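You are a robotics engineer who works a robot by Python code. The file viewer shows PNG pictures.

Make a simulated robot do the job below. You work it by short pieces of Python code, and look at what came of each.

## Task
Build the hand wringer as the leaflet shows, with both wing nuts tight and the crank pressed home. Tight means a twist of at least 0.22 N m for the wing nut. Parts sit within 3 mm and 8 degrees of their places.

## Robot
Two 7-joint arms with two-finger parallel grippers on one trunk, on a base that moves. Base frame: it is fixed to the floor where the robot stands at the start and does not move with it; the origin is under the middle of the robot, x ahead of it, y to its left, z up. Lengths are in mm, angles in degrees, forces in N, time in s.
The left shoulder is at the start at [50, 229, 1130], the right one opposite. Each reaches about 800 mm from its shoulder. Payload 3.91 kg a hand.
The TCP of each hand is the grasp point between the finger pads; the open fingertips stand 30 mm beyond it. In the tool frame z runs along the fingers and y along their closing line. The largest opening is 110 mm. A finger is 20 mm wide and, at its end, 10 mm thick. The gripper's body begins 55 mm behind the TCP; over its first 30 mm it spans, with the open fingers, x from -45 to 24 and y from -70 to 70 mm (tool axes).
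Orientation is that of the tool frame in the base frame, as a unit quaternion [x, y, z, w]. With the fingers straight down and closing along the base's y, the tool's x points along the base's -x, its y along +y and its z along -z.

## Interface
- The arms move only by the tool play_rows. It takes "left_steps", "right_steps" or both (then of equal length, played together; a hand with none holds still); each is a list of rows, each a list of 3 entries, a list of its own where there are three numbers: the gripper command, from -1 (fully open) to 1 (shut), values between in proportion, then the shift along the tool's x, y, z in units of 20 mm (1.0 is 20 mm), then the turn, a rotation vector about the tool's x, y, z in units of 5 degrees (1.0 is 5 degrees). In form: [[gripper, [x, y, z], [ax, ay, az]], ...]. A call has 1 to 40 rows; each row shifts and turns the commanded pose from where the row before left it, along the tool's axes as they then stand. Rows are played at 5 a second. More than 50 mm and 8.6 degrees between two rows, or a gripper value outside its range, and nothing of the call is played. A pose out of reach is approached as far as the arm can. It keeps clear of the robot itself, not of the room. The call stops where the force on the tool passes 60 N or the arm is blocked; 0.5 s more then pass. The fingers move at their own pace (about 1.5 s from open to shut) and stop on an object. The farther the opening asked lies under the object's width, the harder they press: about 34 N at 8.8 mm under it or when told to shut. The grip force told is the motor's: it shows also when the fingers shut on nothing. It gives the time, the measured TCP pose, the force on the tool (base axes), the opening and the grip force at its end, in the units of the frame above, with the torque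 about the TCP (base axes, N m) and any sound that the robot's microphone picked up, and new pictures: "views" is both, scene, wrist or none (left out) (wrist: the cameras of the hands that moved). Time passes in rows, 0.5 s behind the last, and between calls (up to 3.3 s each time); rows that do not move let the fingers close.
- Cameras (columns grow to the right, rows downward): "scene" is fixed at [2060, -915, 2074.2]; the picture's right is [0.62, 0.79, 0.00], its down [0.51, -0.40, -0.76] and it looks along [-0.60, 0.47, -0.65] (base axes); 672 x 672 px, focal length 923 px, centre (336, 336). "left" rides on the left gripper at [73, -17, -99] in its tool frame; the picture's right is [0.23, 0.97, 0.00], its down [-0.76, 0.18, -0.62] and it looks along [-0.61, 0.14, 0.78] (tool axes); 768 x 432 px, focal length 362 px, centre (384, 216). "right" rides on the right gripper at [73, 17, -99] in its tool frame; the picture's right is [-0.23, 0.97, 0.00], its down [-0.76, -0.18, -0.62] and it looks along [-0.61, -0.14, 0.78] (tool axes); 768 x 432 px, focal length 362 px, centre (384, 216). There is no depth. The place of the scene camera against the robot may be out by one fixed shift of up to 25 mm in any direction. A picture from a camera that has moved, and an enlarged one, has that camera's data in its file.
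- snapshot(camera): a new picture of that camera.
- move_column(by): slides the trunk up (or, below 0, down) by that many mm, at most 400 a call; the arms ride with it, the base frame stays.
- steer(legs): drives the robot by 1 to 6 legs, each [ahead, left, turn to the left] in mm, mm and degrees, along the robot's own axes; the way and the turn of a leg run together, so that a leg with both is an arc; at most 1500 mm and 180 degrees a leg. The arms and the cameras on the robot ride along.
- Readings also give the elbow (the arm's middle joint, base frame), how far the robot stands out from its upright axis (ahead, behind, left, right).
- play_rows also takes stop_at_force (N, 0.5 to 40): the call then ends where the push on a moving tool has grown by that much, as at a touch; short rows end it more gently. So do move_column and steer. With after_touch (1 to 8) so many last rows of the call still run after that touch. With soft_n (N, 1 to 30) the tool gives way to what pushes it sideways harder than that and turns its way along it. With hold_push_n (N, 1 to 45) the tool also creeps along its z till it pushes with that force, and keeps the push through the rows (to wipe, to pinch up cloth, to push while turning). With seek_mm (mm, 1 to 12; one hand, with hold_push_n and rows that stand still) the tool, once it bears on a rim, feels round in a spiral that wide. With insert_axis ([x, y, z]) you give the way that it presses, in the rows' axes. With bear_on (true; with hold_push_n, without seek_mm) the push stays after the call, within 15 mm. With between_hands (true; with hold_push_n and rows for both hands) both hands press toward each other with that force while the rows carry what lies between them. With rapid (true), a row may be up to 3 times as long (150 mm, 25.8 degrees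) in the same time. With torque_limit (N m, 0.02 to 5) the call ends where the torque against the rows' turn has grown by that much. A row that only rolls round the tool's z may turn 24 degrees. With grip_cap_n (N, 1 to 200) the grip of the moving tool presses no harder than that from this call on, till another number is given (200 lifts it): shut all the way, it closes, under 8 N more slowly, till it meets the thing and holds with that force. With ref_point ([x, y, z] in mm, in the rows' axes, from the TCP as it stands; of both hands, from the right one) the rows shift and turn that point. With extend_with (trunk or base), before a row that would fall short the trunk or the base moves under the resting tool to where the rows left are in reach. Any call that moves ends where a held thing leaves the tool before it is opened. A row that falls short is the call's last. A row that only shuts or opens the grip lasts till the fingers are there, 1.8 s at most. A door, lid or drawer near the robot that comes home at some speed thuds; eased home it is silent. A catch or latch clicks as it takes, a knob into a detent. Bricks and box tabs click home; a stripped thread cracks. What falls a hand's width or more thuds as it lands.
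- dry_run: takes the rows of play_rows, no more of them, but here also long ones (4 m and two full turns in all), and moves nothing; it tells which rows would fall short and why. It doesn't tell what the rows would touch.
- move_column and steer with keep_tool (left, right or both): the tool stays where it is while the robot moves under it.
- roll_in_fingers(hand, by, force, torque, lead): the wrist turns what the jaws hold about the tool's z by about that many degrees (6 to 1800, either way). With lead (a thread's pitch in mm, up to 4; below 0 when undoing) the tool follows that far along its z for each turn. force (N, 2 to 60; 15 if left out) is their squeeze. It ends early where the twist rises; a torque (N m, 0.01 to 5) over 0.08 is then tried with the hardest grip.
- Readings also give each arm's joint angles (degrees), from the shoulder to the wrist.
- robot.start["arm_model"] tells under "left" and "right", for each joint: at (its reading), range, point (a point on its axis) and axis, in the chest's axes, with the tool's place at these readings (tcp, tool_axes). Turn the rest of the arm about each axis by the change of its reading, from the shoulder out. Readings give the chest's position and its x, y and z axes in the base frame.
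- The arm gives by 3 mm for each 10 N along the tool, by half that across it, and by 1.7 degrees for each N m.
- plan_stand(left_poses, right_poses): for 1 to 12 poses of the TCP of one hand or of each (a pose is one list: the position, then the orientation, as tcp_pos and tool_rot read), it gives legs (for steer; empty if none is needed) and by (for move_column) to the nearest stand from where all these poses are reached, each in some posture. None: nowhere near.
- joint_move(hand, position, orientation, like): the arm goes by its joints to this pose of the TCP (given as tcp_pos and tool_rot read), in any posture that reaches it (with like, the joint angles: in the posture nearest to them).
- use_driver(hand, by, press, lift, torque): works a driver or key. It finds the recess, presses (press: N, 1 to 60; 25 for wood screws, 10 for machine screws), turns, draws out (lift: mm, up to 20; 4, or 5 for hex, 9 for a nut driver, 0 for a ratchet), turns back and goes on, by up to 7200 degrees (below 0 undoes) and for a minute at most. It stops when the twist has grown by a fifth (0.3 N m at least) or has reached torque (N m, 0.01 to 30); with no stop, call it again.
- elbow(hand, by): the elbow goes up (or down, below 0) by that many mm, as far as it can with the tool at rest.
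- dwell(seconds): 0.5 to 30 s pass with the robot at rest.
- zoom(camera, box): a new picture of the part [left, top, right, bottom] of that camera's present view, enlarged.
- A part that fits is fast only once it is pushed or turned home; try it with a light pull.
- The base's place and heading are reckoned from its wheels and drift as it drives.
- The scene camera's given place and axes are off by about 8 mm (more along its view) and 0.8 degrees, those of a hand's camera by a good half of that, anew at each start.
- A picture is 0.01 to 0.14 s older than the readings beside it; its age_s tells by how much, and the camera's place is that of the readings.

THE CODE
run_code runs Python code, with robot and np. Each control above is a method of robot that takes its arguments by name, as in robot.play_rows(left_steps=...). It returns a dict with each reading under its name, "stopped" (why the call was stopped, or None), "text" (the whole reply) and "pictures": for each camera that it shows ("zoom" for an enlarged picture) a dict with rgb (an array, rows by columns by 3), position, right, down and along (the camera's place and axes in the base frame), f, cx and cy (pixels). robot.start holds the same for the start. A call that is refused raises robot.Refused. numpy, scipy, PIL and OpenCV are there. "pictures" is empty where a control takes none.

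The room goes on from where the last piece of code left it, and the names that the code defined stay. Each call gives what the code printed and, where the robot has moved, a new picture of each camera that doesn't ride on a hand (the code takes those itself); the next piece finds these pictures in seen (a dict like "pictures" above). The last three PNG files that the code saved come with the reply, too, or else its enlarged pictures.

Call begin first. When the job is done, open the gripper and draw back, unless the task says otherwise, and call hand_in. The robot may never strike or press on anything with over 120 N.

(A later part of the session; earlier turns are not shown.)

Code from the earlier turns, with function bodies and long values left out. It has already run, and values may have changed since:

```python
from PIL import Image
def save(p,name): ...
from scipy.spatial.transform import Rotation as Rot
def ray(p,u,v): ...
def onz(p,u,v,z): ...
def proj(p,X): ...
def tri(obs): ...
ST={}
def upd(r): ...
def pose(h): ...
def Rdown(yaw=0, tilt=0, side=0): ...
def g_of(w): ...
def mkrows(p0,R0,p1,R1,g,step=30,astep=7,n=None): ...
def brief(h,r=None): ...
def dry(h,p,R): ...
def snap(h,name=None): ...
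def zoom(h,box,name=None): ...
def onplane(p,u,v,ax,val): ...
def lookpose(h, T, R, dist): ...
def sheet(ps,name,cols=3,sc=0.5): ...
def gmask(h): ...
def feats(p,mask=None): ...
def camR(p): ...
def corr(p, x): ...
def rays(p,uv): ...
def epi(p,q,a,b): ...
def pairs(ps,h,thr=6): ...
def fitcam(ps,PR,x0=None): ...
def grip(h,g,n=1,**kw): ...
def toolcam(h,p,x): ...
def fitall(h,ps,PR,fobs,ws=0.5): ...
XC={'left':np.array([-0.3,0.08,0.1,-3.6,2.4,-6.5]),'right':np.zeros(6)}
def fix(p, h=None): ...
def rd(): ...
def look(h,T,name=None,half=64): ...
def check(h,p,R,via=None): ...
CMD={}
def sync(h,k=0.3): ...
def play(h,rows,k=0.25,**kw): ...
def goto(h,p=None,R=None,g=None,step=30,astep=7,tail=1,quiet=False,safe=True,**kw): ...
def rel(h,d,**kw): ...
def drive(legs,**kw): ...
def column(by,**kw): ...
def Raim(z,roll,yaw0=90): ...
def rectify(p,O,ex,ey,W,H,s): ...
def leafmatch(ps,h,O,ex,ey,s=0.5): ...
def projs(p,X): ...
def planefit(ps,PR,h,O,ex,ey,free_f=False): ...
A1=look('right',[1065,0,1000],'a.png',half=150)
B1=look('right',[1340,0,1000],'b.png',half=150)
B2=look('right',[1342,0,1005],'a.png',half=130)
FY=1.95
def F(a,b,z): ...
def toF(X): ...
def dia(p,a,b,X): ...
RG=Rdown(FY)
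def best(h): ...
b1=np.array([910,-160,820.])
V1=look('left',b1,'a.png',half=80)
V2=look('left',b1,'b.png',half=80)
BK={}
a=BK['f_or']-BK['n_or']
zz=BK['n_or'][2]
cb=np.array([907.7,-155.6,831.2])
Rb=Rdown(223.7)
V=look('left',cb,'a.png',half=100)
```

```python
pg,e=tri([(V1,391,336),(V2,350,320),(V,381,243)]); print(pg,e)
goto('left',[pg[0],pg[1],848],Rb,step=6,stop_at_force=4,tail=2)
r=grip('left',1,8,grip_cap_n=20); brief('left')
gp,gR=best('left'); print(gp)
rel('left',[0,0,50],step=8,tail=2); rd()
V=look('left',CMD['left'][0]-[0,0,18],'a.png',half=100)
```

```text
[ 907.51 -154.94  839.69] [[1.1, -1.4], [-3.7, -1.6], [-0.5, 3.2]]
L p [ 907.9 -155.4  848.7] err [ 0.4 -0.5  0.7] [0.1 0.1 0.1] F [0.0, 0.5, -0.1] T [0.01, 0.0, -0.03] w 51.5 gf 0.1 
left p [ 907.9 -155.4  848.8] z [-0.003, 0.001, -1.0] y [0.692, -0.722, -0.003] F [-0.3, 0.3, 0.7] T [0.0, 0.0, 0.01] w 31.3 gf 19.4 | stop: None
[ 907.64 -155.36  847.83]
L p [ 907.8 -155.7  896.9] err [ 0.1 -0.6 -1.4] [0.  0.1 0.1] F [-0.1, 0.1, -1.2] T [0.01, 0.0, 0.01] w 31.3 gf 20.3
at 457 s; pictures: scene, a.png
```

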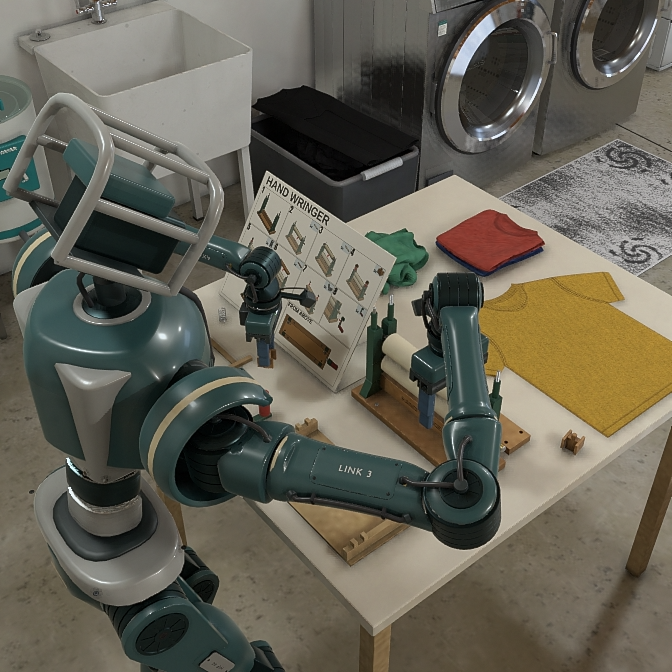

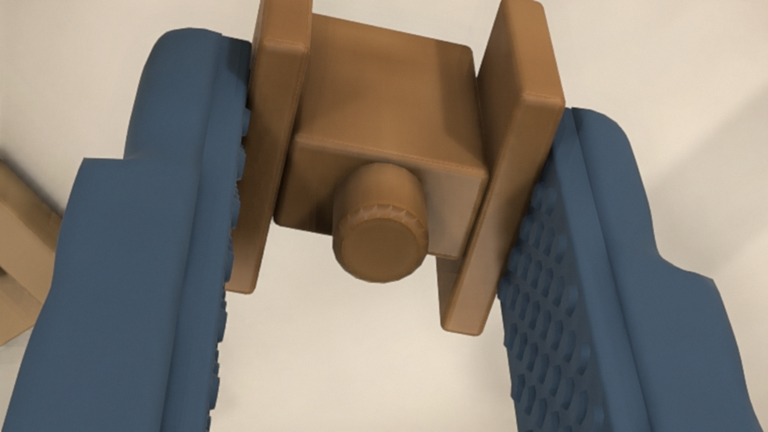

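```python
def intool(p,u,v,z):
    h=p['hand']; q=toolcam(h,p,XC[h]); return onz(q,u,v,z)
pt=intool(V,381,250,8.2); print('peg in tool',pt)
print([intool(V,u,v,18.2) for u,v in [(296,137),(488,170),(274,222),(461,260)]])
RF=Rdown(90+FY)
goto('left',[930,-170,1000],Rdown(160))
goto('left',[1040,-110,1110],RF)
tL=F(-134.8,0,0)-RF.apply([pt[0],pt[1],0])
goto('left',tL+[0,0,1105],RF)
goto('left',tL+[0,0,1036],RF,step=6,stop_at_force=3,tail=2); rd()
V=look('left',F(-135,0,1000),'a.png',half=100)
S=snap('scene'); u,v=proj(S,F(-135,0,1000)); z=zoom('scene',[u-55,v-35,u+25,v+45],'b.png')
```

```text
peg in tool [ 0.49 -0.14  8.2 ]
[array([  5.57, -10.27,  18.2 ]), array([ 6.23, 10.22, 18.2 ]), array([ -5.3 , -10.47,  18.2 ]), array([-5.58, 10.63, 18.2 ])]
L p [ 929.2 -170.   999. ] err [-0.8  0.  -1. ] [-0.2  0.  -0.3] F [0.3, -0.5, 0.0] T [-0.03, 0.02, -0.02] w 31.3 gf 19.7 
L p [1040.1 -109.6 1110. ] err [0.1 0.4 0. ] [ 0.2 -0.2 -0.2] F [-0.2, -0.5, -0.2] T [-0.02, 0.0, -0.01] w 31.3 gf 19.5 
L p [1064.6    6.1 1105.6] err [-1.6  0.5  0.6] [ 0.  -0.3 -0.2] F [-0.6, 0.3, 1.1] T [0.06, -0.03, -0.02] w 31.3 gf 20.0 
L p [1066.1    5.8 1035.2] err [-0.1  0.2 -0.8] [-0.2 -0.2 -0.2] F [0.7, -0.6, 0.2] T [0.0, -0.02, 0.02] w 31.3 gf 19.6
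at 467 s; pictures: scene, a.png, b.png
```

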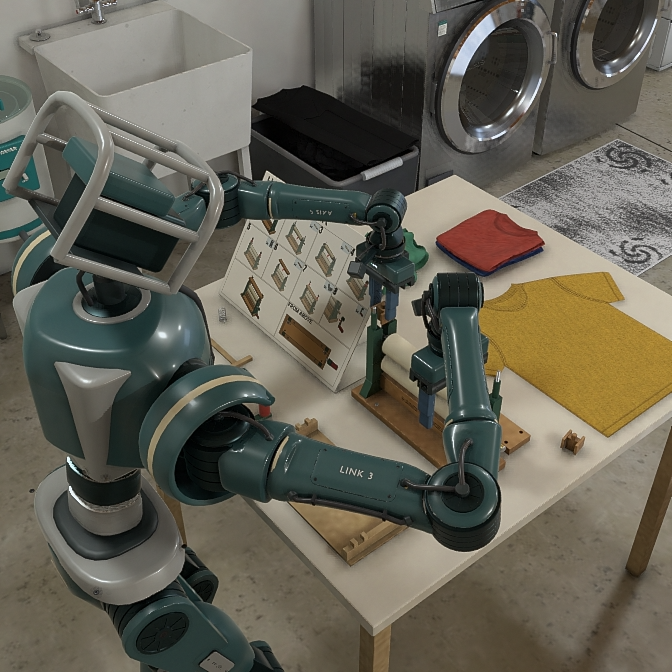

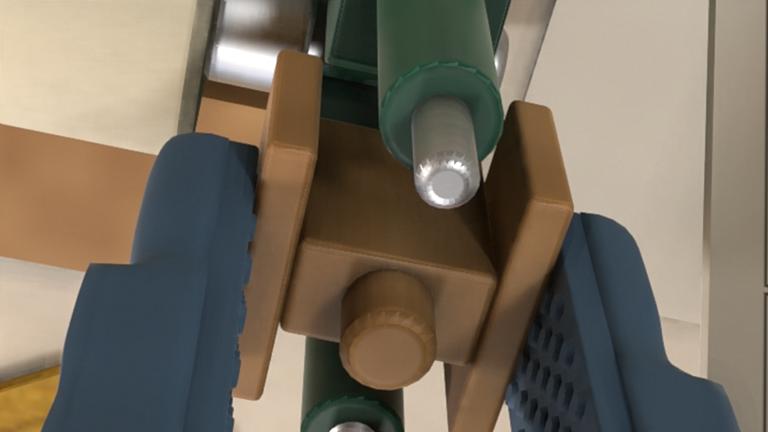

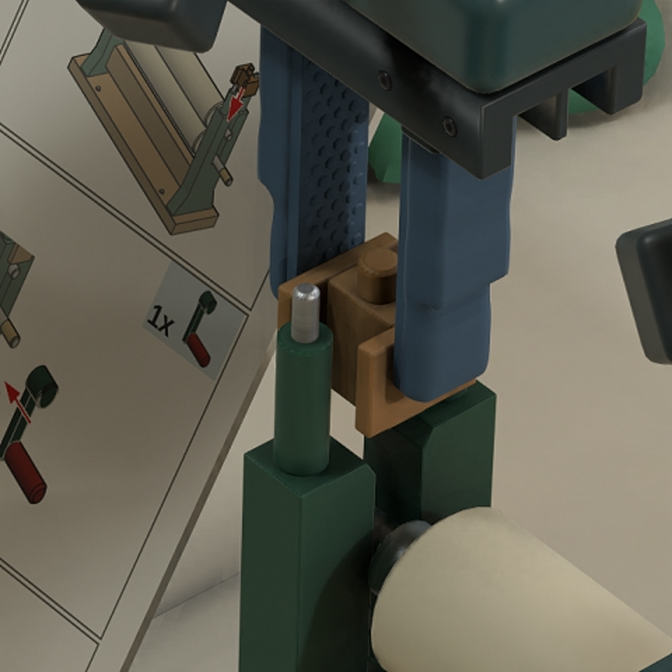

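```python
zt=best('left')[0][2]; print(zt)
pin=intool(V,448,184,zt-1028.5); pt=intool(V,388,353,8.2); print(pin,pt,pin-pt)
print('post',intool(V,441,119,zt-1015),'back post',intool(V,352,440,zt-1015),'upright corner',intool(V,324,58,zt-979))
```

```text
1034.6947691017617
[21.42  0.21  6.19] [ 0.81 -0.29  8.2 ] [20.62  0.49 -2.01]
post [21.31  0.22 19.69] back post [-19.82   0.66  19.69] upright corner [ 9.62 -9.72 55.69]
at 468 s; pictures: scene
```

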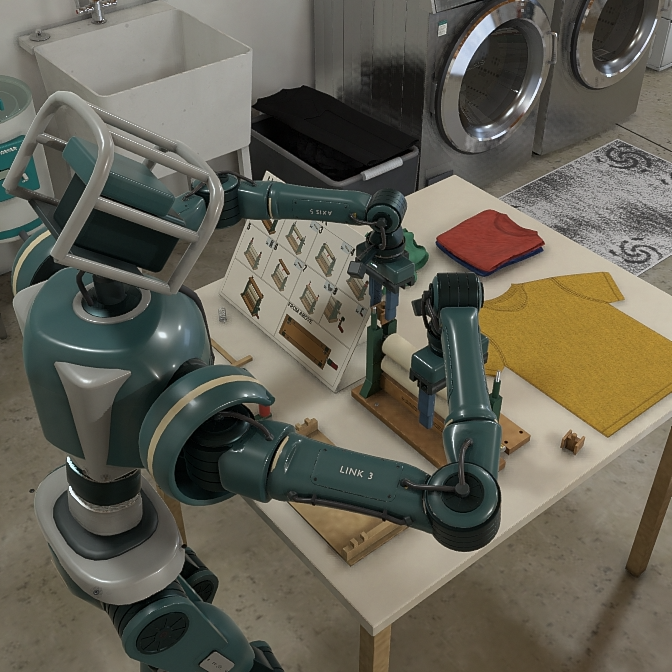

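```python
rel('left',[-0.4,0,-1],quiet=True)
rel('left',[0,0,-38],step=1.5,stop_at_force=3)
print(best('left')[0],ST['left_force'])
z=zoom('scene',[u-55,v-35,u+25,v+45],'b.png')
```

```text
L p [1065.5    5.4 1002.9] err [ 0.  -0.2  6.4] [-0.1 -0.1 -0.1] F [0.0, -1.3, 0.7] T [0.0, 0.01, 0.02] w 31.3 gf 19.5 STOP: stopped in row 23 (left hand): the force on the tool changed by as much as was asked; the 
[1065.32    5.26 1002.11] [0.2, -0.7, -0.3]
at 474 s; pictures: scene, b.png
```

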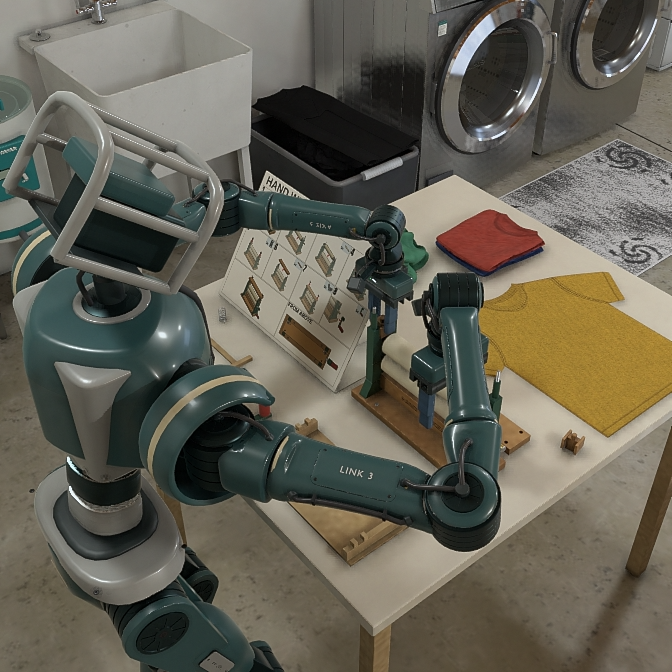

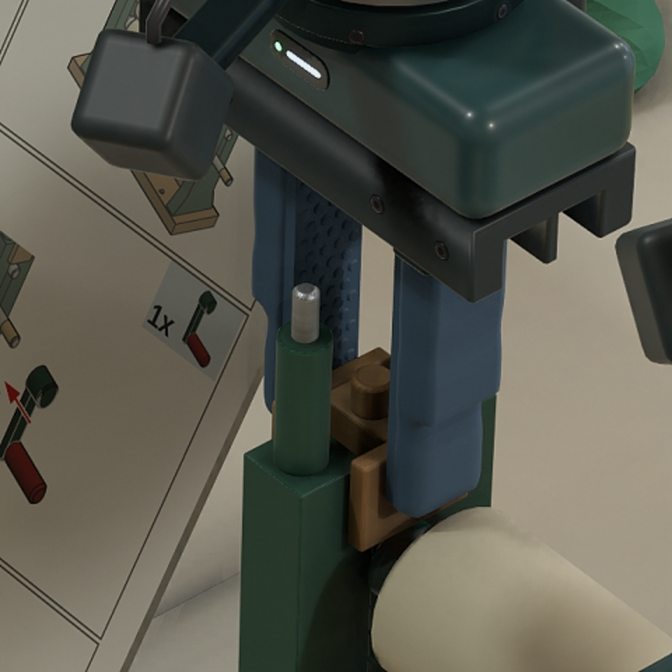

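```python
grip('left',g_of(38),4)
rel('left',[0,0,25],step=4,stop_at_force=4)
rel('left',[0,0,80],step=15,g=g_of(60))
goto('left',[1050,-40,1110],RF); rd()
V=look('left',F(-135,0,990),'a.png',half=64)
z=zoom('scene',[u-55,v-35,u+25,v+45],'b.png')
goto('left',[850,-200,1130],Rdown(90))
print(robot.plan_stand(right_poses=[[1408,190,850]+Rdown(90).as_quat().tolist()])['text'])
print(onz(B1,334,318,840),onz(B1['full'],384,255,840),toF(onz(B1,436,134,812)),toF(onz(B1,451,196,812)),toF(onz(A1,422,118,812)),toF(onz(A1,437,182,812)))
print(tri([(B1,436,134),(B2['full'],507,97)]),tri([(B1,451,196),(B2['full'],551,86.5)]))
```

```text
L p [1065.7    4.7 1027.7] err [ 0.2 -0.7 -0.2] [ 0.1 -0.1  0. ] F [-0.8, -0.4, -1.3] T [0.03, 0.01, 0.0] w 38.1 gf 0.0 
L p [1065.1    6.5 1107.8] err [-0.5  1.3 -0.1] [ 0.1 -0.1  0. ] F [0.1, -0.1, 0.0] T [0.01, -0.04, 0.0] w 59.9 gf 0.1 
L p [1051.7  -40.5 1110.2] err [ 1.7 -0.5  0.2] [-0.2  0.2  0.3] F [0.0, 0.4, -1.1] T [-0.01, 0.0, 0.01] w 59.9 gf 0.1 
L p [ 850.7 -200.4 1130.9] err [ 0.7 -0.4  0.9] [-0.  -0.   0.2] F [0.5, -0.1, -0.4] T [-0.03, 0.0, 0.0] w 59.9 gf 0.1 
legs: [[0.0, -75.0, 0.0], [0.0, 0.0, 60.0]]
by: -300.0
[1397.51  192.05  840.  ] [1398.82  195.04  840.  ] [125.82  88.82 812.  ] [125.49 130.   812.  ] [-144.41   86.68  812.  ] [-144.18  128.02  812.  ]
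(array([1323.01,  100.23,  814.06]), [[1.1, -2.0], [0.9, 0.7]]) (array([1321.43,  140.55,  814.97]), [[0.8, -1.6], [0.8, 0.6]])
at 482 s; pictures: scene, a.png, b.png
```

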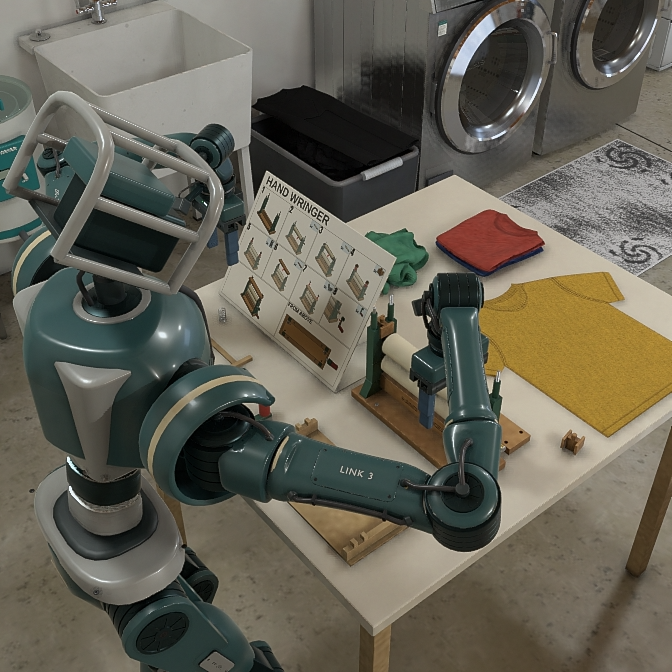

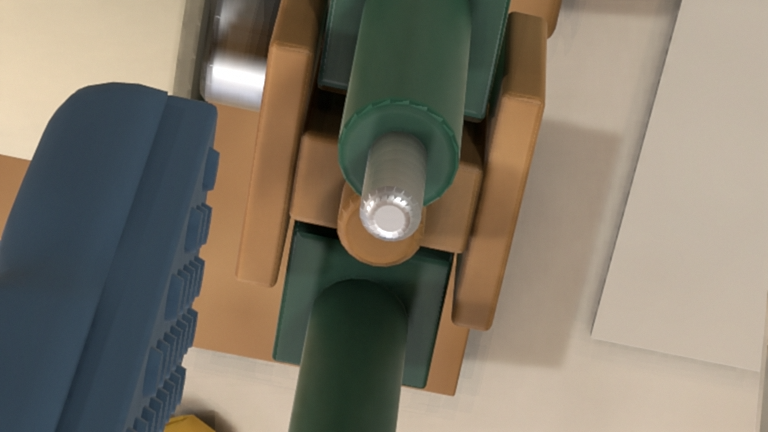

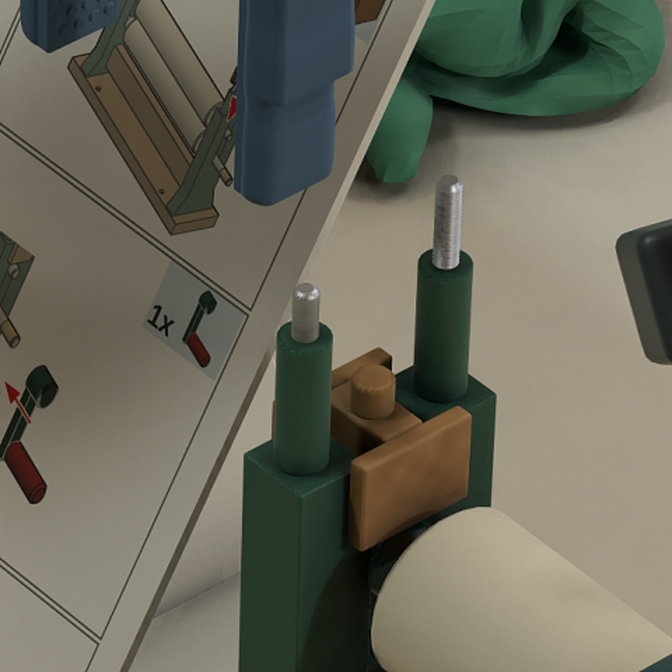

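```python
print(onz(B1,297,300,830),onz(B1,325,337,830),onz(B1,338,283,830),onz(B1,368,322,830))
goto('right',[1450,-150,1150],Rdown(20))
drive([[-20,0,0],[0,0,45]])
drive([[-75,-85,0]])
rd(); print(ST['right_tcp_pos'],ST['left_tcp_pos'],ST['right_joint angles'])
goto('right',[1350,-60,1120],Rdown(90)); rd()
E1=look('right',F(135,0,1010),'a.png',half=110)
```

```text
[1416.78  183.23  830.  ] [1408.21  215.68  830.  ] [1391.5   175.78  830.  ] [1381.38  209.29  830.  ]
R p [1449.5 -151.3 1151.1] err [-0.5 -1.3  1.1] [0.  0.  0.1] F [-0.7, -0.7, 0.4] T [-0.03, 0.0, 0.01] w 64.5 gf 0.1 
drive None [1131.3, -571.0, 134.8] [1133.9, -571.9, 1224.6] [463.0, 295.0, 578.0, 572.0]
drive None [1244.0, -567.1, 134.6] [1245.5, -566.7, 1224.4] [463.0, 295.0, 578.0, 572.0]
[1186.2, -58.5, 1150.6] [797.3, -516.1, 1132.2] [91.4, 65.9, -69.6, 110.4, -81.6, 110.0, -64.2]
R p [1350.5  -58.2 1119.2] err [ 0.5  1.8 -0.8] [-0.  -0.   0.2] F [-0.3, 0.4, -0.3] T [0.01, 0.01, 0.01] w 64.5 gf 0.1
at 491 s; pictures: scene, a.png
```

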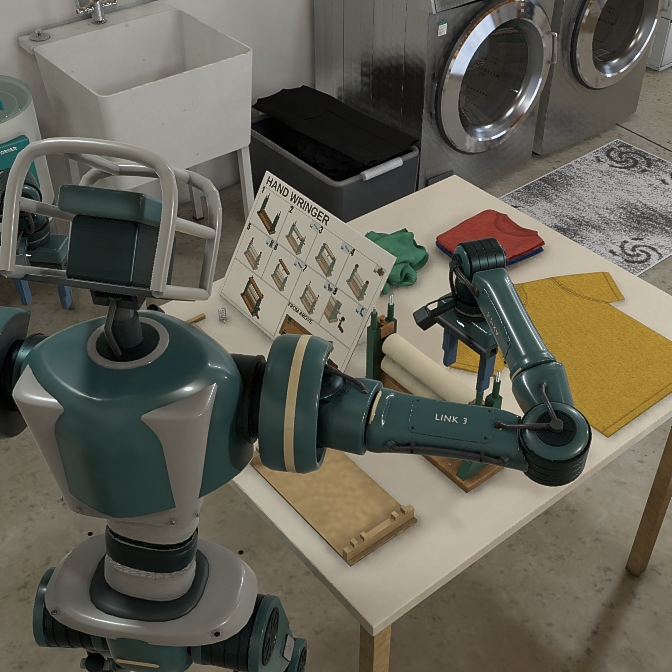

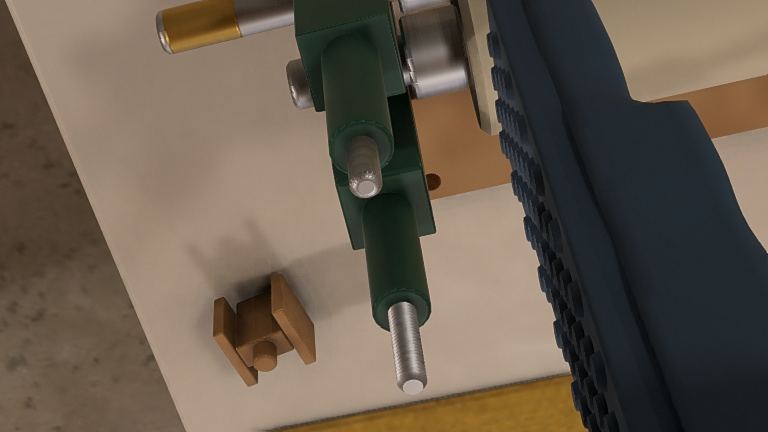

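```python
print(onz(E1,366.5,188,1028.7),onz(E1,413,386.5,1038.3),onz(E1,265,360,840))
goto('right',[1420,0,1170],Rdown(100))
column(-60)
cb=onz(E1,265,360,840)
goto('right',[cb[0]+10,cb[1]-40,1000],Rdown(105))
goto('right',[cb[0]+8,cb[1]-30,910],Rdown(105),tail=2); rd(); print(ST['right_joint angles'],ST['right_elbow'])
V1=look('right',cb-[0,0,10],'a.png',half=80)
```

```text
[1337.35   -5.66 1028.7 ] [1335.88   35.07 1038.3 ] [1398.87  194.37  840.  ]
R p [1420.5   -0.9 1169.1] err [ 0.5 -0.9 -0.9] [-0.1  0.2 -0. ] F [-1.0, 0.7, 0.2] T [-0.01, 0.0, -0.01] w 64.5 gf 0.1 
column None [1245.4, -565.9, 1163.9] [-384.0, 119.0]
R p [1409.5  154.2 1001.9] err [ 0.6 -0.2  1.9] [ 0.  -0.2  0.4] F [0.0, 0.2, 0.0] T [0.0, -0.02, 0.02] w 64.5 gf 0.1 
R p [1407.1  164.8  910. ] err [0.2 0.4 0. ] [ 0.  -0.3  0.4] F [0.9, 0.2, 0.2] T [0.02, 0.01, -0.04] w 64.5 gf 0.1 
[70.7, 78.9, -78.6, 63.7, -90.2, 81.8, -166.1] [1532.8, -102.4, 1141.7]
at 497 s; pictures: scene, a.png
```

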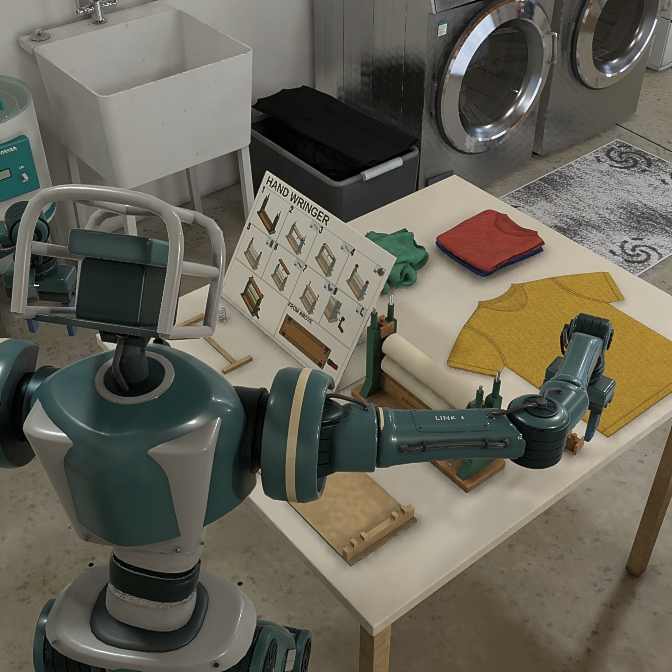

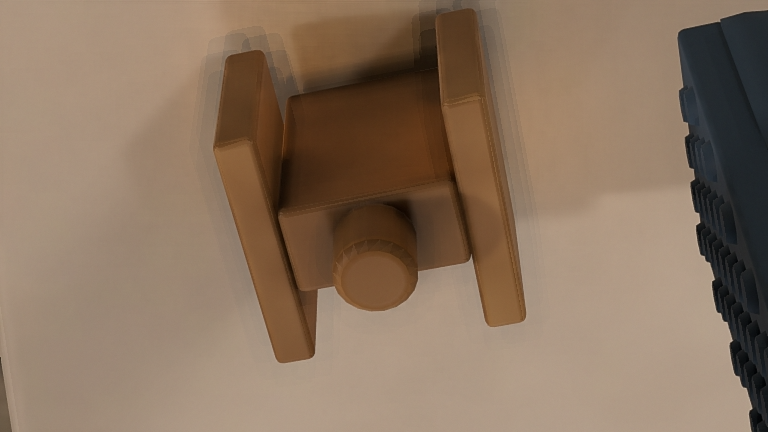

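```python
pg=onz(V1,375.5,280,840); q=[onz(V1,u,v,830) for u,v in [(214,146),(276,364),(527,321),(483,96)]]
print(pg,q,np.mean(q,0))
print([np.degrees(np.arctan2(*(q[(i+1)%4]-q[i])[[1,0]])) for i in range(4)])
```

```text
[1399.78  196.58  840.  ] [array([1418.8 ,  185.66,  830.  ]), array([1411.41,  216.18,  830.  ]), array([1380.54,  208.29,  830.  ]), array([1388.51,  178.04,  830.  ])] [1399.81  197.04  830.  ]
[np.float64(103.60655898838463), np.float64(-165.67393915566217), np.float64(-75.23443202143896), np.float64(14.119016649228039)]
at 497 s; pictures: none, as the robot has not moved
```

```python
Rb=Rdown(104)
goto('right',[pg[0],pg[1]+0.2,878],Rb,g=g_of(52),step=15,tail=3); rd(); print(ST['right_joint angles'])
V=look('right',pg-[0,0,10],'a.png',half=100); print(proj(V,pg))
```

```text
R p [1399.2  197.3  876.6] err [-0.6  0.5 -1.4] [-0.1 -0.2 -0.2] F [-0.3, 0.2, 0.3] T [0.0, 0.04, 0.01] w 52.3 gf 0.0 
[69.3, 69.0, -78.7, 46.4, -89.8, 79.3, -172.4]
[380.65 258.98]
at 499 s; pictures: scene, a.png
```

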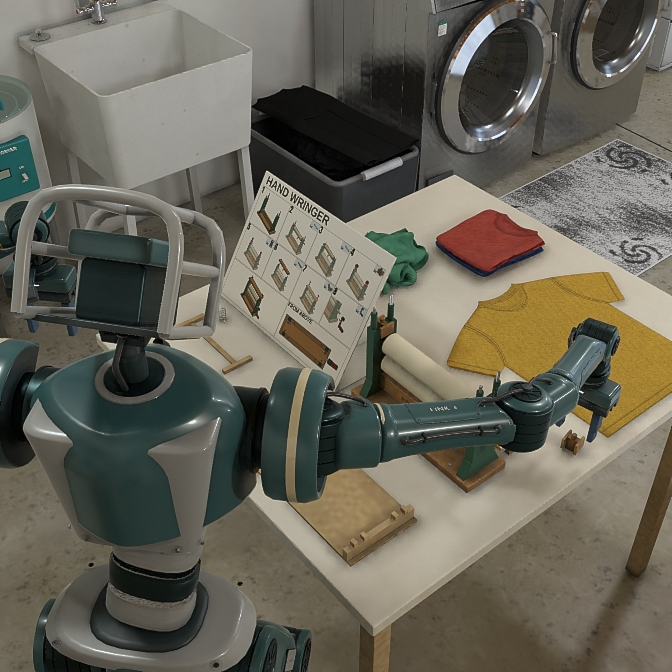

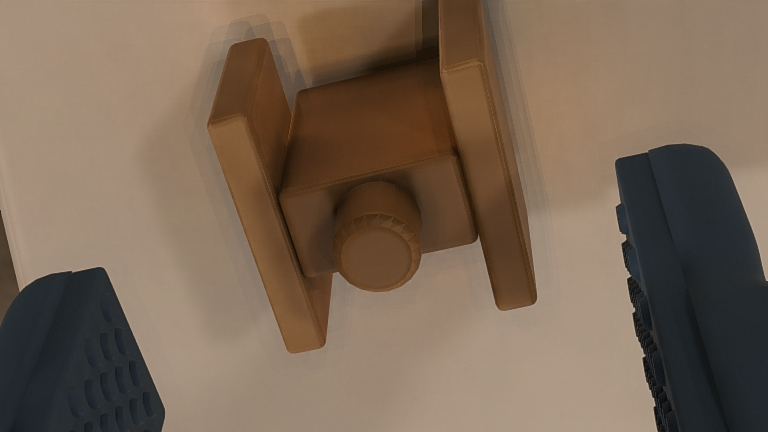

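```python
pg=onz(V,378,259,840); print(pg)
Rb=Rdown(101.5)
goto('right',[pg[0],pg[1],848],Rb,step=6,stop_at_force=4,tail=2)
r=grip('right',1,8,grip_cap_n=20); brief('right')
gp,gR=best('right'); print(gp)
rel('right',[0,0,50],step=8,tail=2); rd()
V=look('right',CMD['right'][0]-[0,0,18],'a.png',half=100)
```

```text
[1400.07  196.59  840.  ]
R p [1400.7  196.1  848.8] err [ 0.6 -0.5  0.8] [ 0.1  0.3 -0.1] F [-0.7, -0.4, 0.3] T [0.0, 0.01, -0.03] w 52.3 gf 0.0 
right p [1400.6  196.5  848.7] z [0.003, -0.003, -1.0] y [-0.98, -0.198, -0.003] F [0.0, 0.4, 0.1] T [0.04, 0.01, -0.01] w 31.2 gf 17.6 | stop: None
[1400.18  196.38  848.96]
R p [1401.2  198.1  898.3] err [ 0.9  1.6 -0. ] [-0.1 -0.  -0. ] F [-0.3, -1.4, 0.4] T [-0.01, -0.01, -0.01] w 31.2 gf 18.2
at 507 s; pictures: scene, a.png
```

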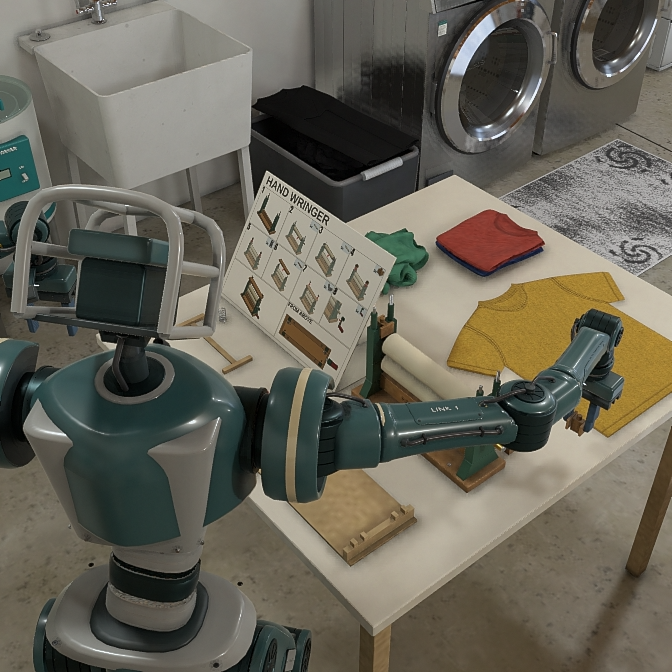

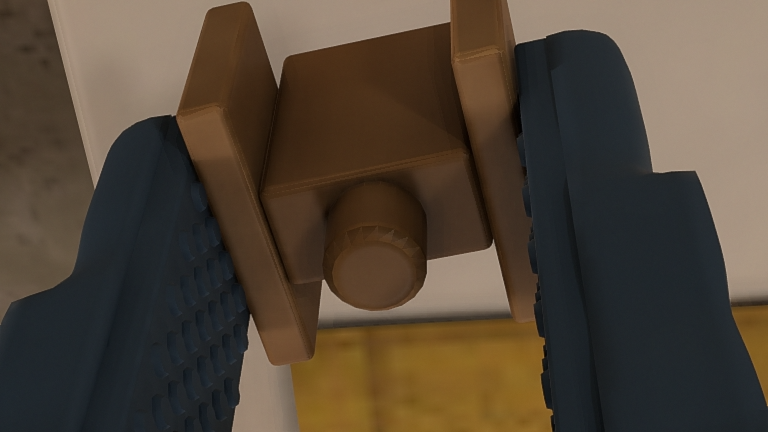

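```python
pt=intool(V,375,275,8.7); print('peg in tool',pt)
goto('right',[1410,170,1000],Rdown(95))
goto('right',[1400,110,1110],RF)
tR=np.array([1336.6,14.7,0])-RF.apply([pt[0],pt[1],0])
goto('right',tR+[0,0,1105],RF); print(ST['right_joint angles'])
goto('right',tR+[0,0,1036],RF,step=6,stop_at_force=3,tail=2); rd()
V=look('right',tR+[0,0,1012],'a.png',half=110)
```

```text
peg in tool [-0.1  0.   8.7]
R p [1411.8  170.3  998.8] err [ 1.8  0.3 -1.2] [0.1 0.1 0.2] F [-0.4, -0.2, 0.2] T [-0.02, -0.02, 0.0] w 31.2 gf 18.5 
R p [1399.4  109.1 1110. ] err [-0.6 -0.9  0. ] [ 0.  -0.2 -0. ] F [1.4, 0.2, 0.0] T [-0.01, 0.01, -0.01] w 31.2 gf 18.0 
R p [1336.7   14.9 1105.3] err [0.1 0.3 0.3] [ 0.  -0.2 -0. ] F [-0.1, 0.4, 0.1] T [0.01, -0.02, -0.01] w 31.2 gf 18.4 
[87.2, 87.4, -62.8, 104.1, -83.9, 113.7, -119.4]
R p [1336.8   15.2 1036. ] err [0.2 0.6 0. ] [ 0.1 -0.2 -0. ] F [0.1, -0.7, -0.7] T [0.02, 0.0, 0.0] w 31.2 gf 18.5
at 515 s; pictures: scene, a.png
```

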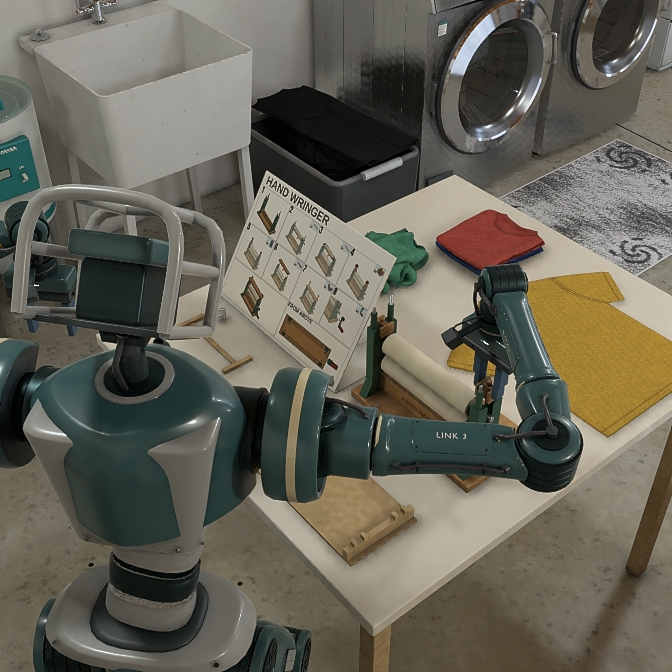

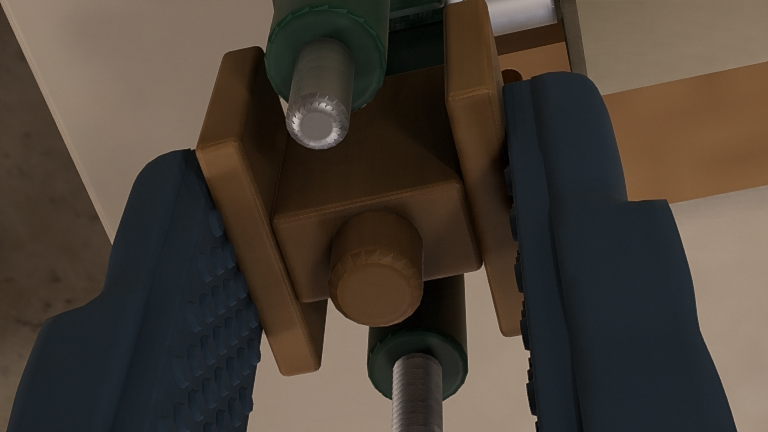

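```python
zt=best('right')[0][2]; print(zt)
pin=intool(V,317.5,125,zt-1028.7); pt=intool(V,375.5,294,8.7); bp=intool(V,417.5,370,zt-1015); fp=intool(V,325,60,zt-1015); print(pin,fp,bp,pt)
d=(pin+bp)/2-pt; d[2]=0; print('shift in tool',d)
if np.linalg.norm(d)<2:
    rel('right',RF.apply(d)+[0,0,-1],quiet=True)
    rel('right',[0,0,-38],step=1.5,stop_at_force=3)
    print(best('right')[0],ST['right_force'])
```

```text
1036.0264504387958
[20.78 -0.2   7.33] [20.79 -0.31 21.03] [-20.81  -0.43  21.03] [-0.11 -0.03  8.7 ]
shift in tool [ 0.09 -0.28  0.  ]
R p [1336.7   14.7 1002.8] err [-0.  -0.2  5.9] [ 0.  -0.1 -0. ] F [-0.2, 0.2, -0.4] T [-0.01, 0.01, -0.01] w 31.2 gf 18.4 STOP: stopped in row 24 (right hand): the force on the tool changed by as much as was asked; the
[1337.14   14.93 1001.67] [-0.5, -0.4, 0.3]
at 522 s; pictures: scene
```

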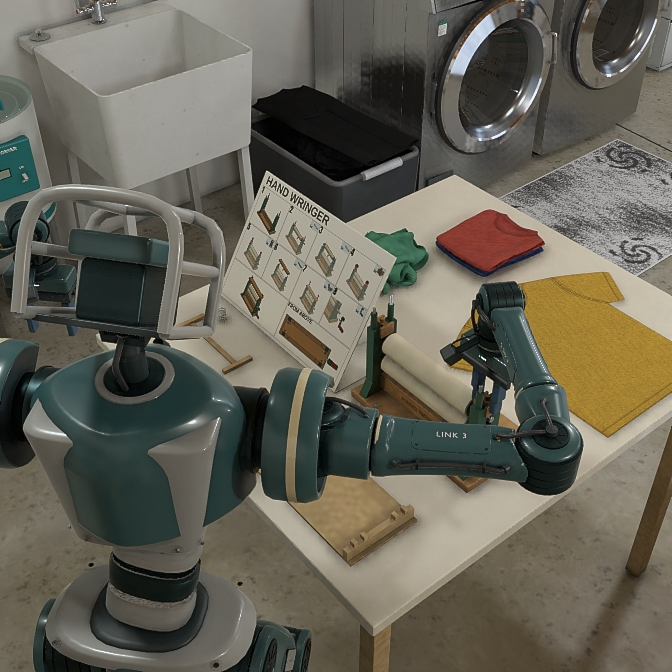

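```python
grip('right',g_of(38),4)
rel('right',[0,0,25],step=4,stop_at_force=4)
rel('right',[0,0,85],step=15,g=g_of(60))
goto('right',[1380,-30,1110],RF); rd()
V=look('right',[1336.6,14.7,990],'a.png',half=64)
column(55)
goto('right',[1300,-40,1170],Rdown(100))
def driveto(x,y,hd,order='tr'):
    X,Y,H=ST['robot x, y, heading']; X,Y=ST['chest position'][:2]
    dh=hd-H
    def tr(H):
        d=Rot.from_euler('z',-H,degrees=True).apply([x-X,y-Y,0]); return [round(d[0],1),round(d[1],1),0]
    legs=[tr(H),[0,0,dh]] if order=='tr' else [[0,0,dh],tr(hd)]
    legs=[l for l in legs if abs(l[0])+abs(l[1])>3 or abs(l[2])>0.7]
    return drive(legs)
driveto(1095,-555,100)
rd(); print(ST['right_tcp_pos'],ST['left_tcp_pos'])
goto('left',[690,-175,1000],Rdown(95),g=g_of(60))
goto('left',[685,-160,910],Rdown(95),tail=2); rd(); print(ST['left_joint angles'],ST['left_elbow'])
V1=look('left',[684,-125,820],'b.png',half=80)
```

```text
R p [1337.4   15.3 1027.4] err [ 0.6  0.5 -0.2] [-0.1  0.1 -0. ] F [-1.1, -0.4, 0.1] T [0.0, 0.02, 0.02] w 38.1 gf 0.0 
R p [1337.4   14.8 1112.9] err [ 0.5 -0.2  0.4] [-0.1  0.1 -0. ] F [-0.4, -0.4, -0.6] T [-0.05, -0.02, 0.01] w 60.2 gf 0.0 
R p [1379.5  -30.2 1108.8] err [-0.5 -0.2 -1.2] [-0.   0.2 -0. ] F [-0.3, 0.7, -0.2] T [0.03, 0.0, -0.01] w 60.2 gf 0.0 
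column None [1245.3, -566.1, 1220.1] [-440.0, 63.0]
R p [1300.1  -40.  1170.8] err [0.1 0.  0.8] [-0.  -0.  -0.2] F [-0.4, -0.6, -0.6] T [0.03, 0.01, -0.01] w 60.2 gf 0.0 
drive None [1091.9, -552.8, 99.8] [1094.2, -553.4, 1221.4] [399.0, 295.0, 578.0, 598.0]
[1438.6, -152.9, 1171.2] [753.8, -258.4, 1126.3]
L p [ 689.3 -175.2 1000.8] err [-0.7 -0.2  0.8] [-0.2 -0.1  0.3] F [-0.5, 0.2, 0.3] T [-0.02, 0.01, -0.03] w 59.9 gf 0.0 
L p [ 686.6 -159.2  908.9] err [ 1.6  0.8 -1.1] [-0.2 -0.1  0.3] F [0.5, -0.7, 0.3] T [0.0, -0.04, -0.02] w 59.9 gf 0.0 
[70.7, 60.5, -86.0, 95.3, -100.6, 78.2, -149.1] [575.8, -431.2, 1166.4]
at 537 s; pictures: scene, a.png, b.png
```

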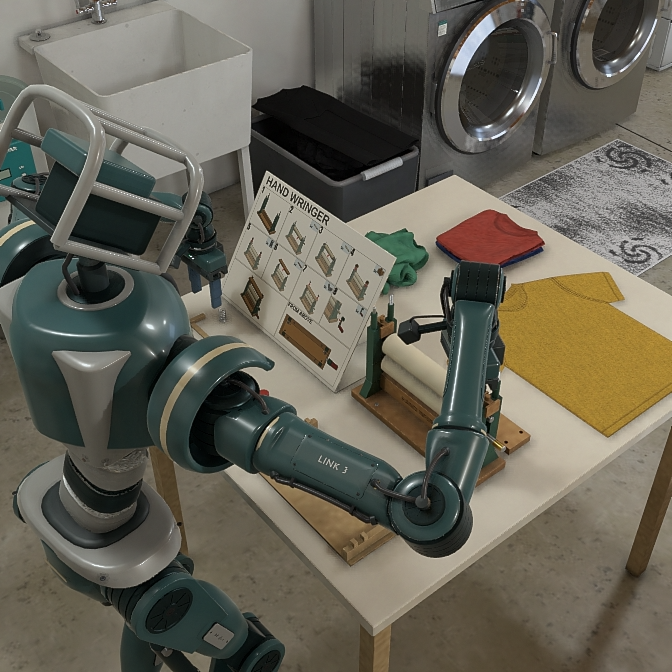

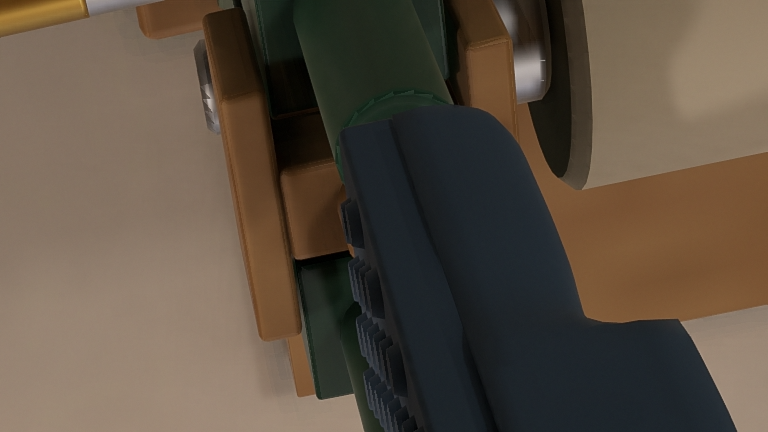

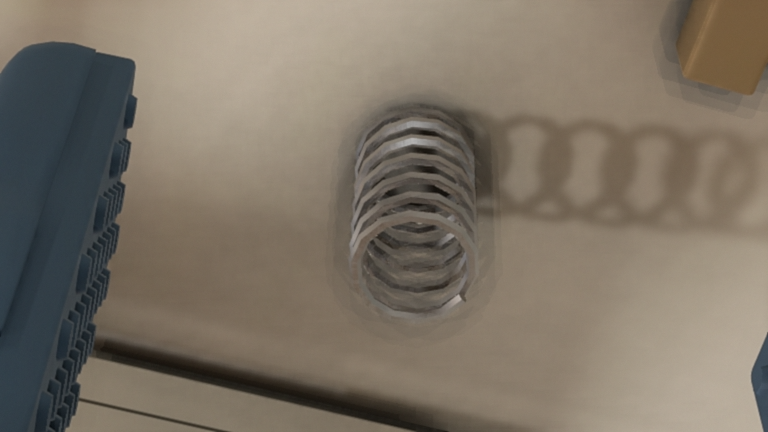

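```python
c=onz(V1,414,265,829); print(c,onz(V1,417,155,801))
goto('left',[c[0]+25,c[1]-10,890],Rdown(150),tail=2); rd()
V2=look('left',c-[0,0,10],'a.png',half=80)
goto('left',[c[0],c[1],872],Rdown(95),g=g_of(40),step=15,tail=3); rd()
V3=look('left',c-[0,0,10],'b.png',half=80)
```

```text
[ 679.54 -124.58  829.  ] [ 679.45 -124.99  801.  ]
L p [ 705.7 -134.   889.5] err [ 1.2  0.6 -0.5] [ 0.1 -0.  -0.1] F [0.0, -0.4, 0.8] T [0.01, -0.04, -0.01] w 59.9 gf 0.1 
L p [ 680.  -125.2  872.5] err [ 0.5 -0.6  0.5] [ 0.2  0.1 -0.1] F [0.0, 0.1, -1.0] T [-0.02, 0.03, -0.02] w 40.2 gf 0.0
at 543 s; pictures: scene, a.png, b.png
```

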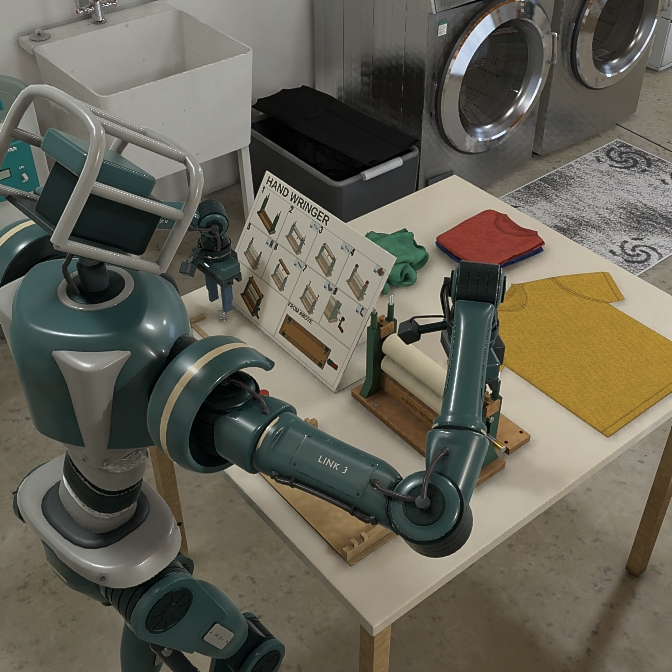

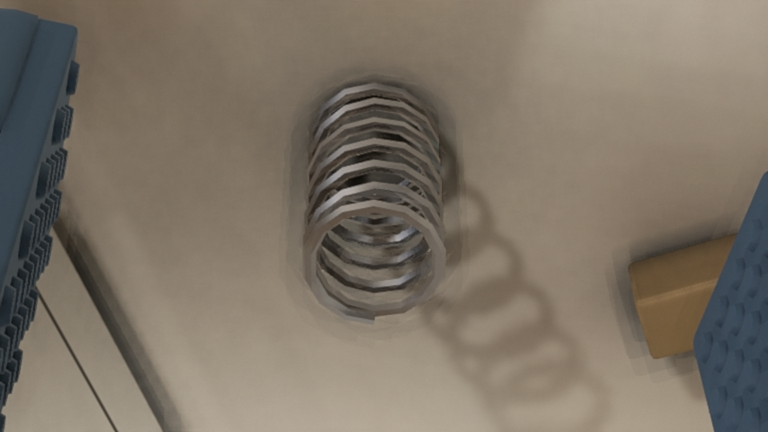

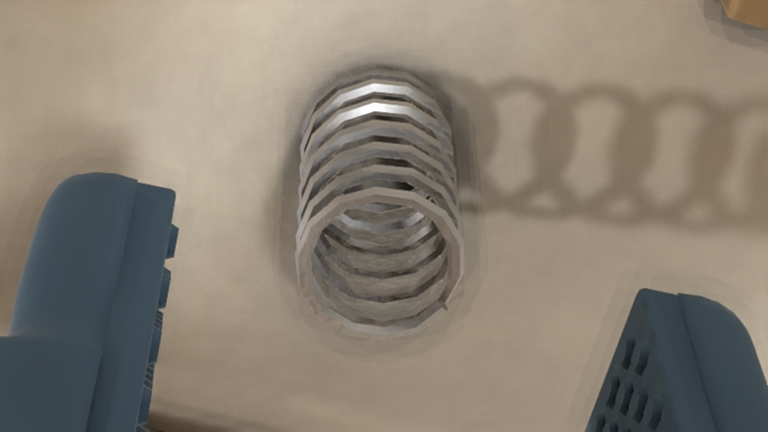

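```python
c,e=tri([(V1,414,265),(V2,375,261),(V3,379.5,262)]); print(c,e,dia(V3,(294,258),(465,262),c),dia(V3,(310,258),(449,262),c))
c=(c+onz(V3,379.5,262,c[2]))/2
goto('left',[c[0],c[1],840],Rdown(95),step=6,stop_at_force=4,tail=2)
r=grip('left',1,6,grip_cap_n=10); brief('left')
gp,gR=best('left'); print(gp)
rel('left',[0,0,50],step=8,tail=2); rd()
V=look('left',CMD['left'][0]-[0,0,22],'a.png',half=80)
```

```text
[ 679.52 -123.81  827.81] [[-1.7, 0.0], [0.6, -1.2], [2.8, 1.4]] 16.587821925722057 13.491009915623431
L p [ 680.2 -123.3  838.9] err [ 0.5  0.5 -1.1] [ 0.2  0.1 -0.1] F [0.3, -0.5, 0.7] T [-0.04, 0.0, 0.03] w 40.2 gf 0.1 
left p [ 680.2 -123.1  839.1] z [0.003, 0.003, -1.0] y [-0.996, -0.086, -0.003] F [-1.0, -0.8, -0.4] T [0.0, -0.02, 0.03] w 17.4 gf 9.1 | stop: None
[ 679.52 -122.63  838.9 ]
L p [ 678.7 -123.8  889.4] err [-1.2 -0.2 -0.2] [ 0.1 -0.1 -0. ] F [0.2, -0.4, 0.0] T [-0.01, 0.04, 0.03] w 17.4 gf 9.5
at 551 s; pictures: scene, a.png
```

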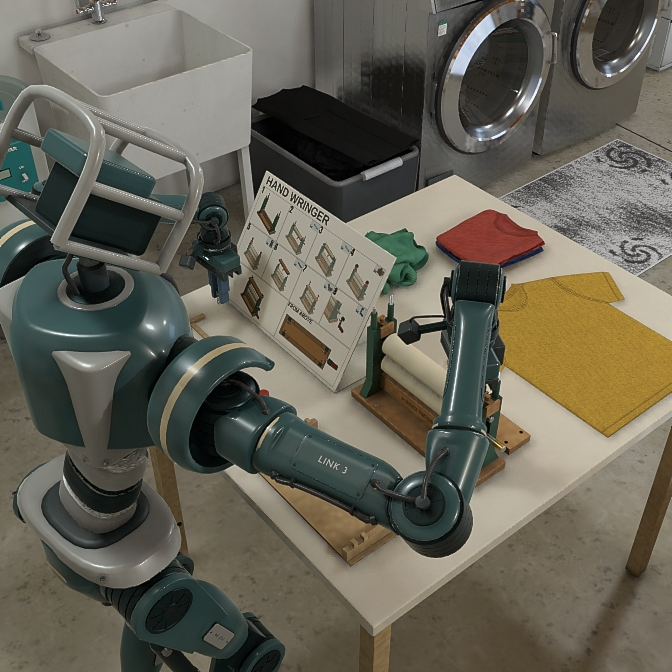

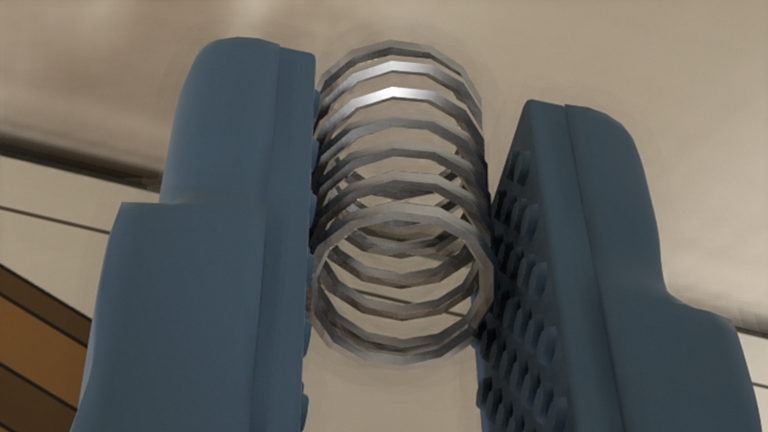

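```python
from PIL import ImageDraw
def overlay(p,curves,name,cam=None):
    im=Image.fromarray(np.asarray(p['rgb']).astype(np.uint8)); d=ImageDraw.Draw(im); cam=cam or p
    for c,col in curves:
        uv=projs(cam,np.array(c,float)); d.line([tuple(x) for x in uv],fill=col,width=1)
    im.save(name)
def circ(c,r,n=(0,0,1)):
    n=np.array(n,float); n/=np.linalg.norm(n); a=np.cross(n,[0.3,0.5,0.81]); a/=np.linalg.norm(a); b=np.cross(n,a); t=np.linspace(0,2*np.pi,49)
    return np.array(c)+r*(np.outer(np.cos(t),a)+np.outer(np.sin(t),b))
st=intool(V,401,282,11); print('top',st,'bottom near edge',intool(V,395,42,38))
overlay(V,[(circ(st,8.3),'red'),(circ([st[0],st[1],38],8.3),'yellow')],'b.png',toolcam('left',V,XC['left']))
goto('left',[720,-170,1000],Rdown(95))
goto('left',[900,-130,1120],RF)
goto('left',[1064,0,1100],RF,tail=2); rd(); print(ST['left_joint angles'])
V=look('left',F(-135,0,1015),'a.png',half=80)
```

```text
top [ 0.32  0.08 11.  ] bottom near edge [ 7.98 -1.89 38.  ]
L p [ 719.5 -170.9  999.6] err [-0.5 -0.9 -0.4] [ 0.2 -0.1 -0.1] F [-0.3, -0.6, 0.6] T [-0.01, -0.02, -0.04] w 17.4 gf 8.7 
L p [ 901.6 -128.6 1119.7] err [ 1.6  1.4 -0.3] [ 0.1 -0.1 -0. ] F [0.4, 0.1, -0.4] T [0.04, 0.0, 0.01] w 17.4 gf 9.1 
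L p [1062.6    1.1 1099.3] err [-1.4  1.1 -0.7] [ 0.  -0.2 -0. ] F [0.7, -0.6, 0.3] T [0.02, -0.01, 0.03] w 17.4 gf 8.8 
[96.0, -10.5, -85.1, 40.3, -88.9, 96.9, -136.9]
at 557 s; pictures: scene, b.png, a.png
```

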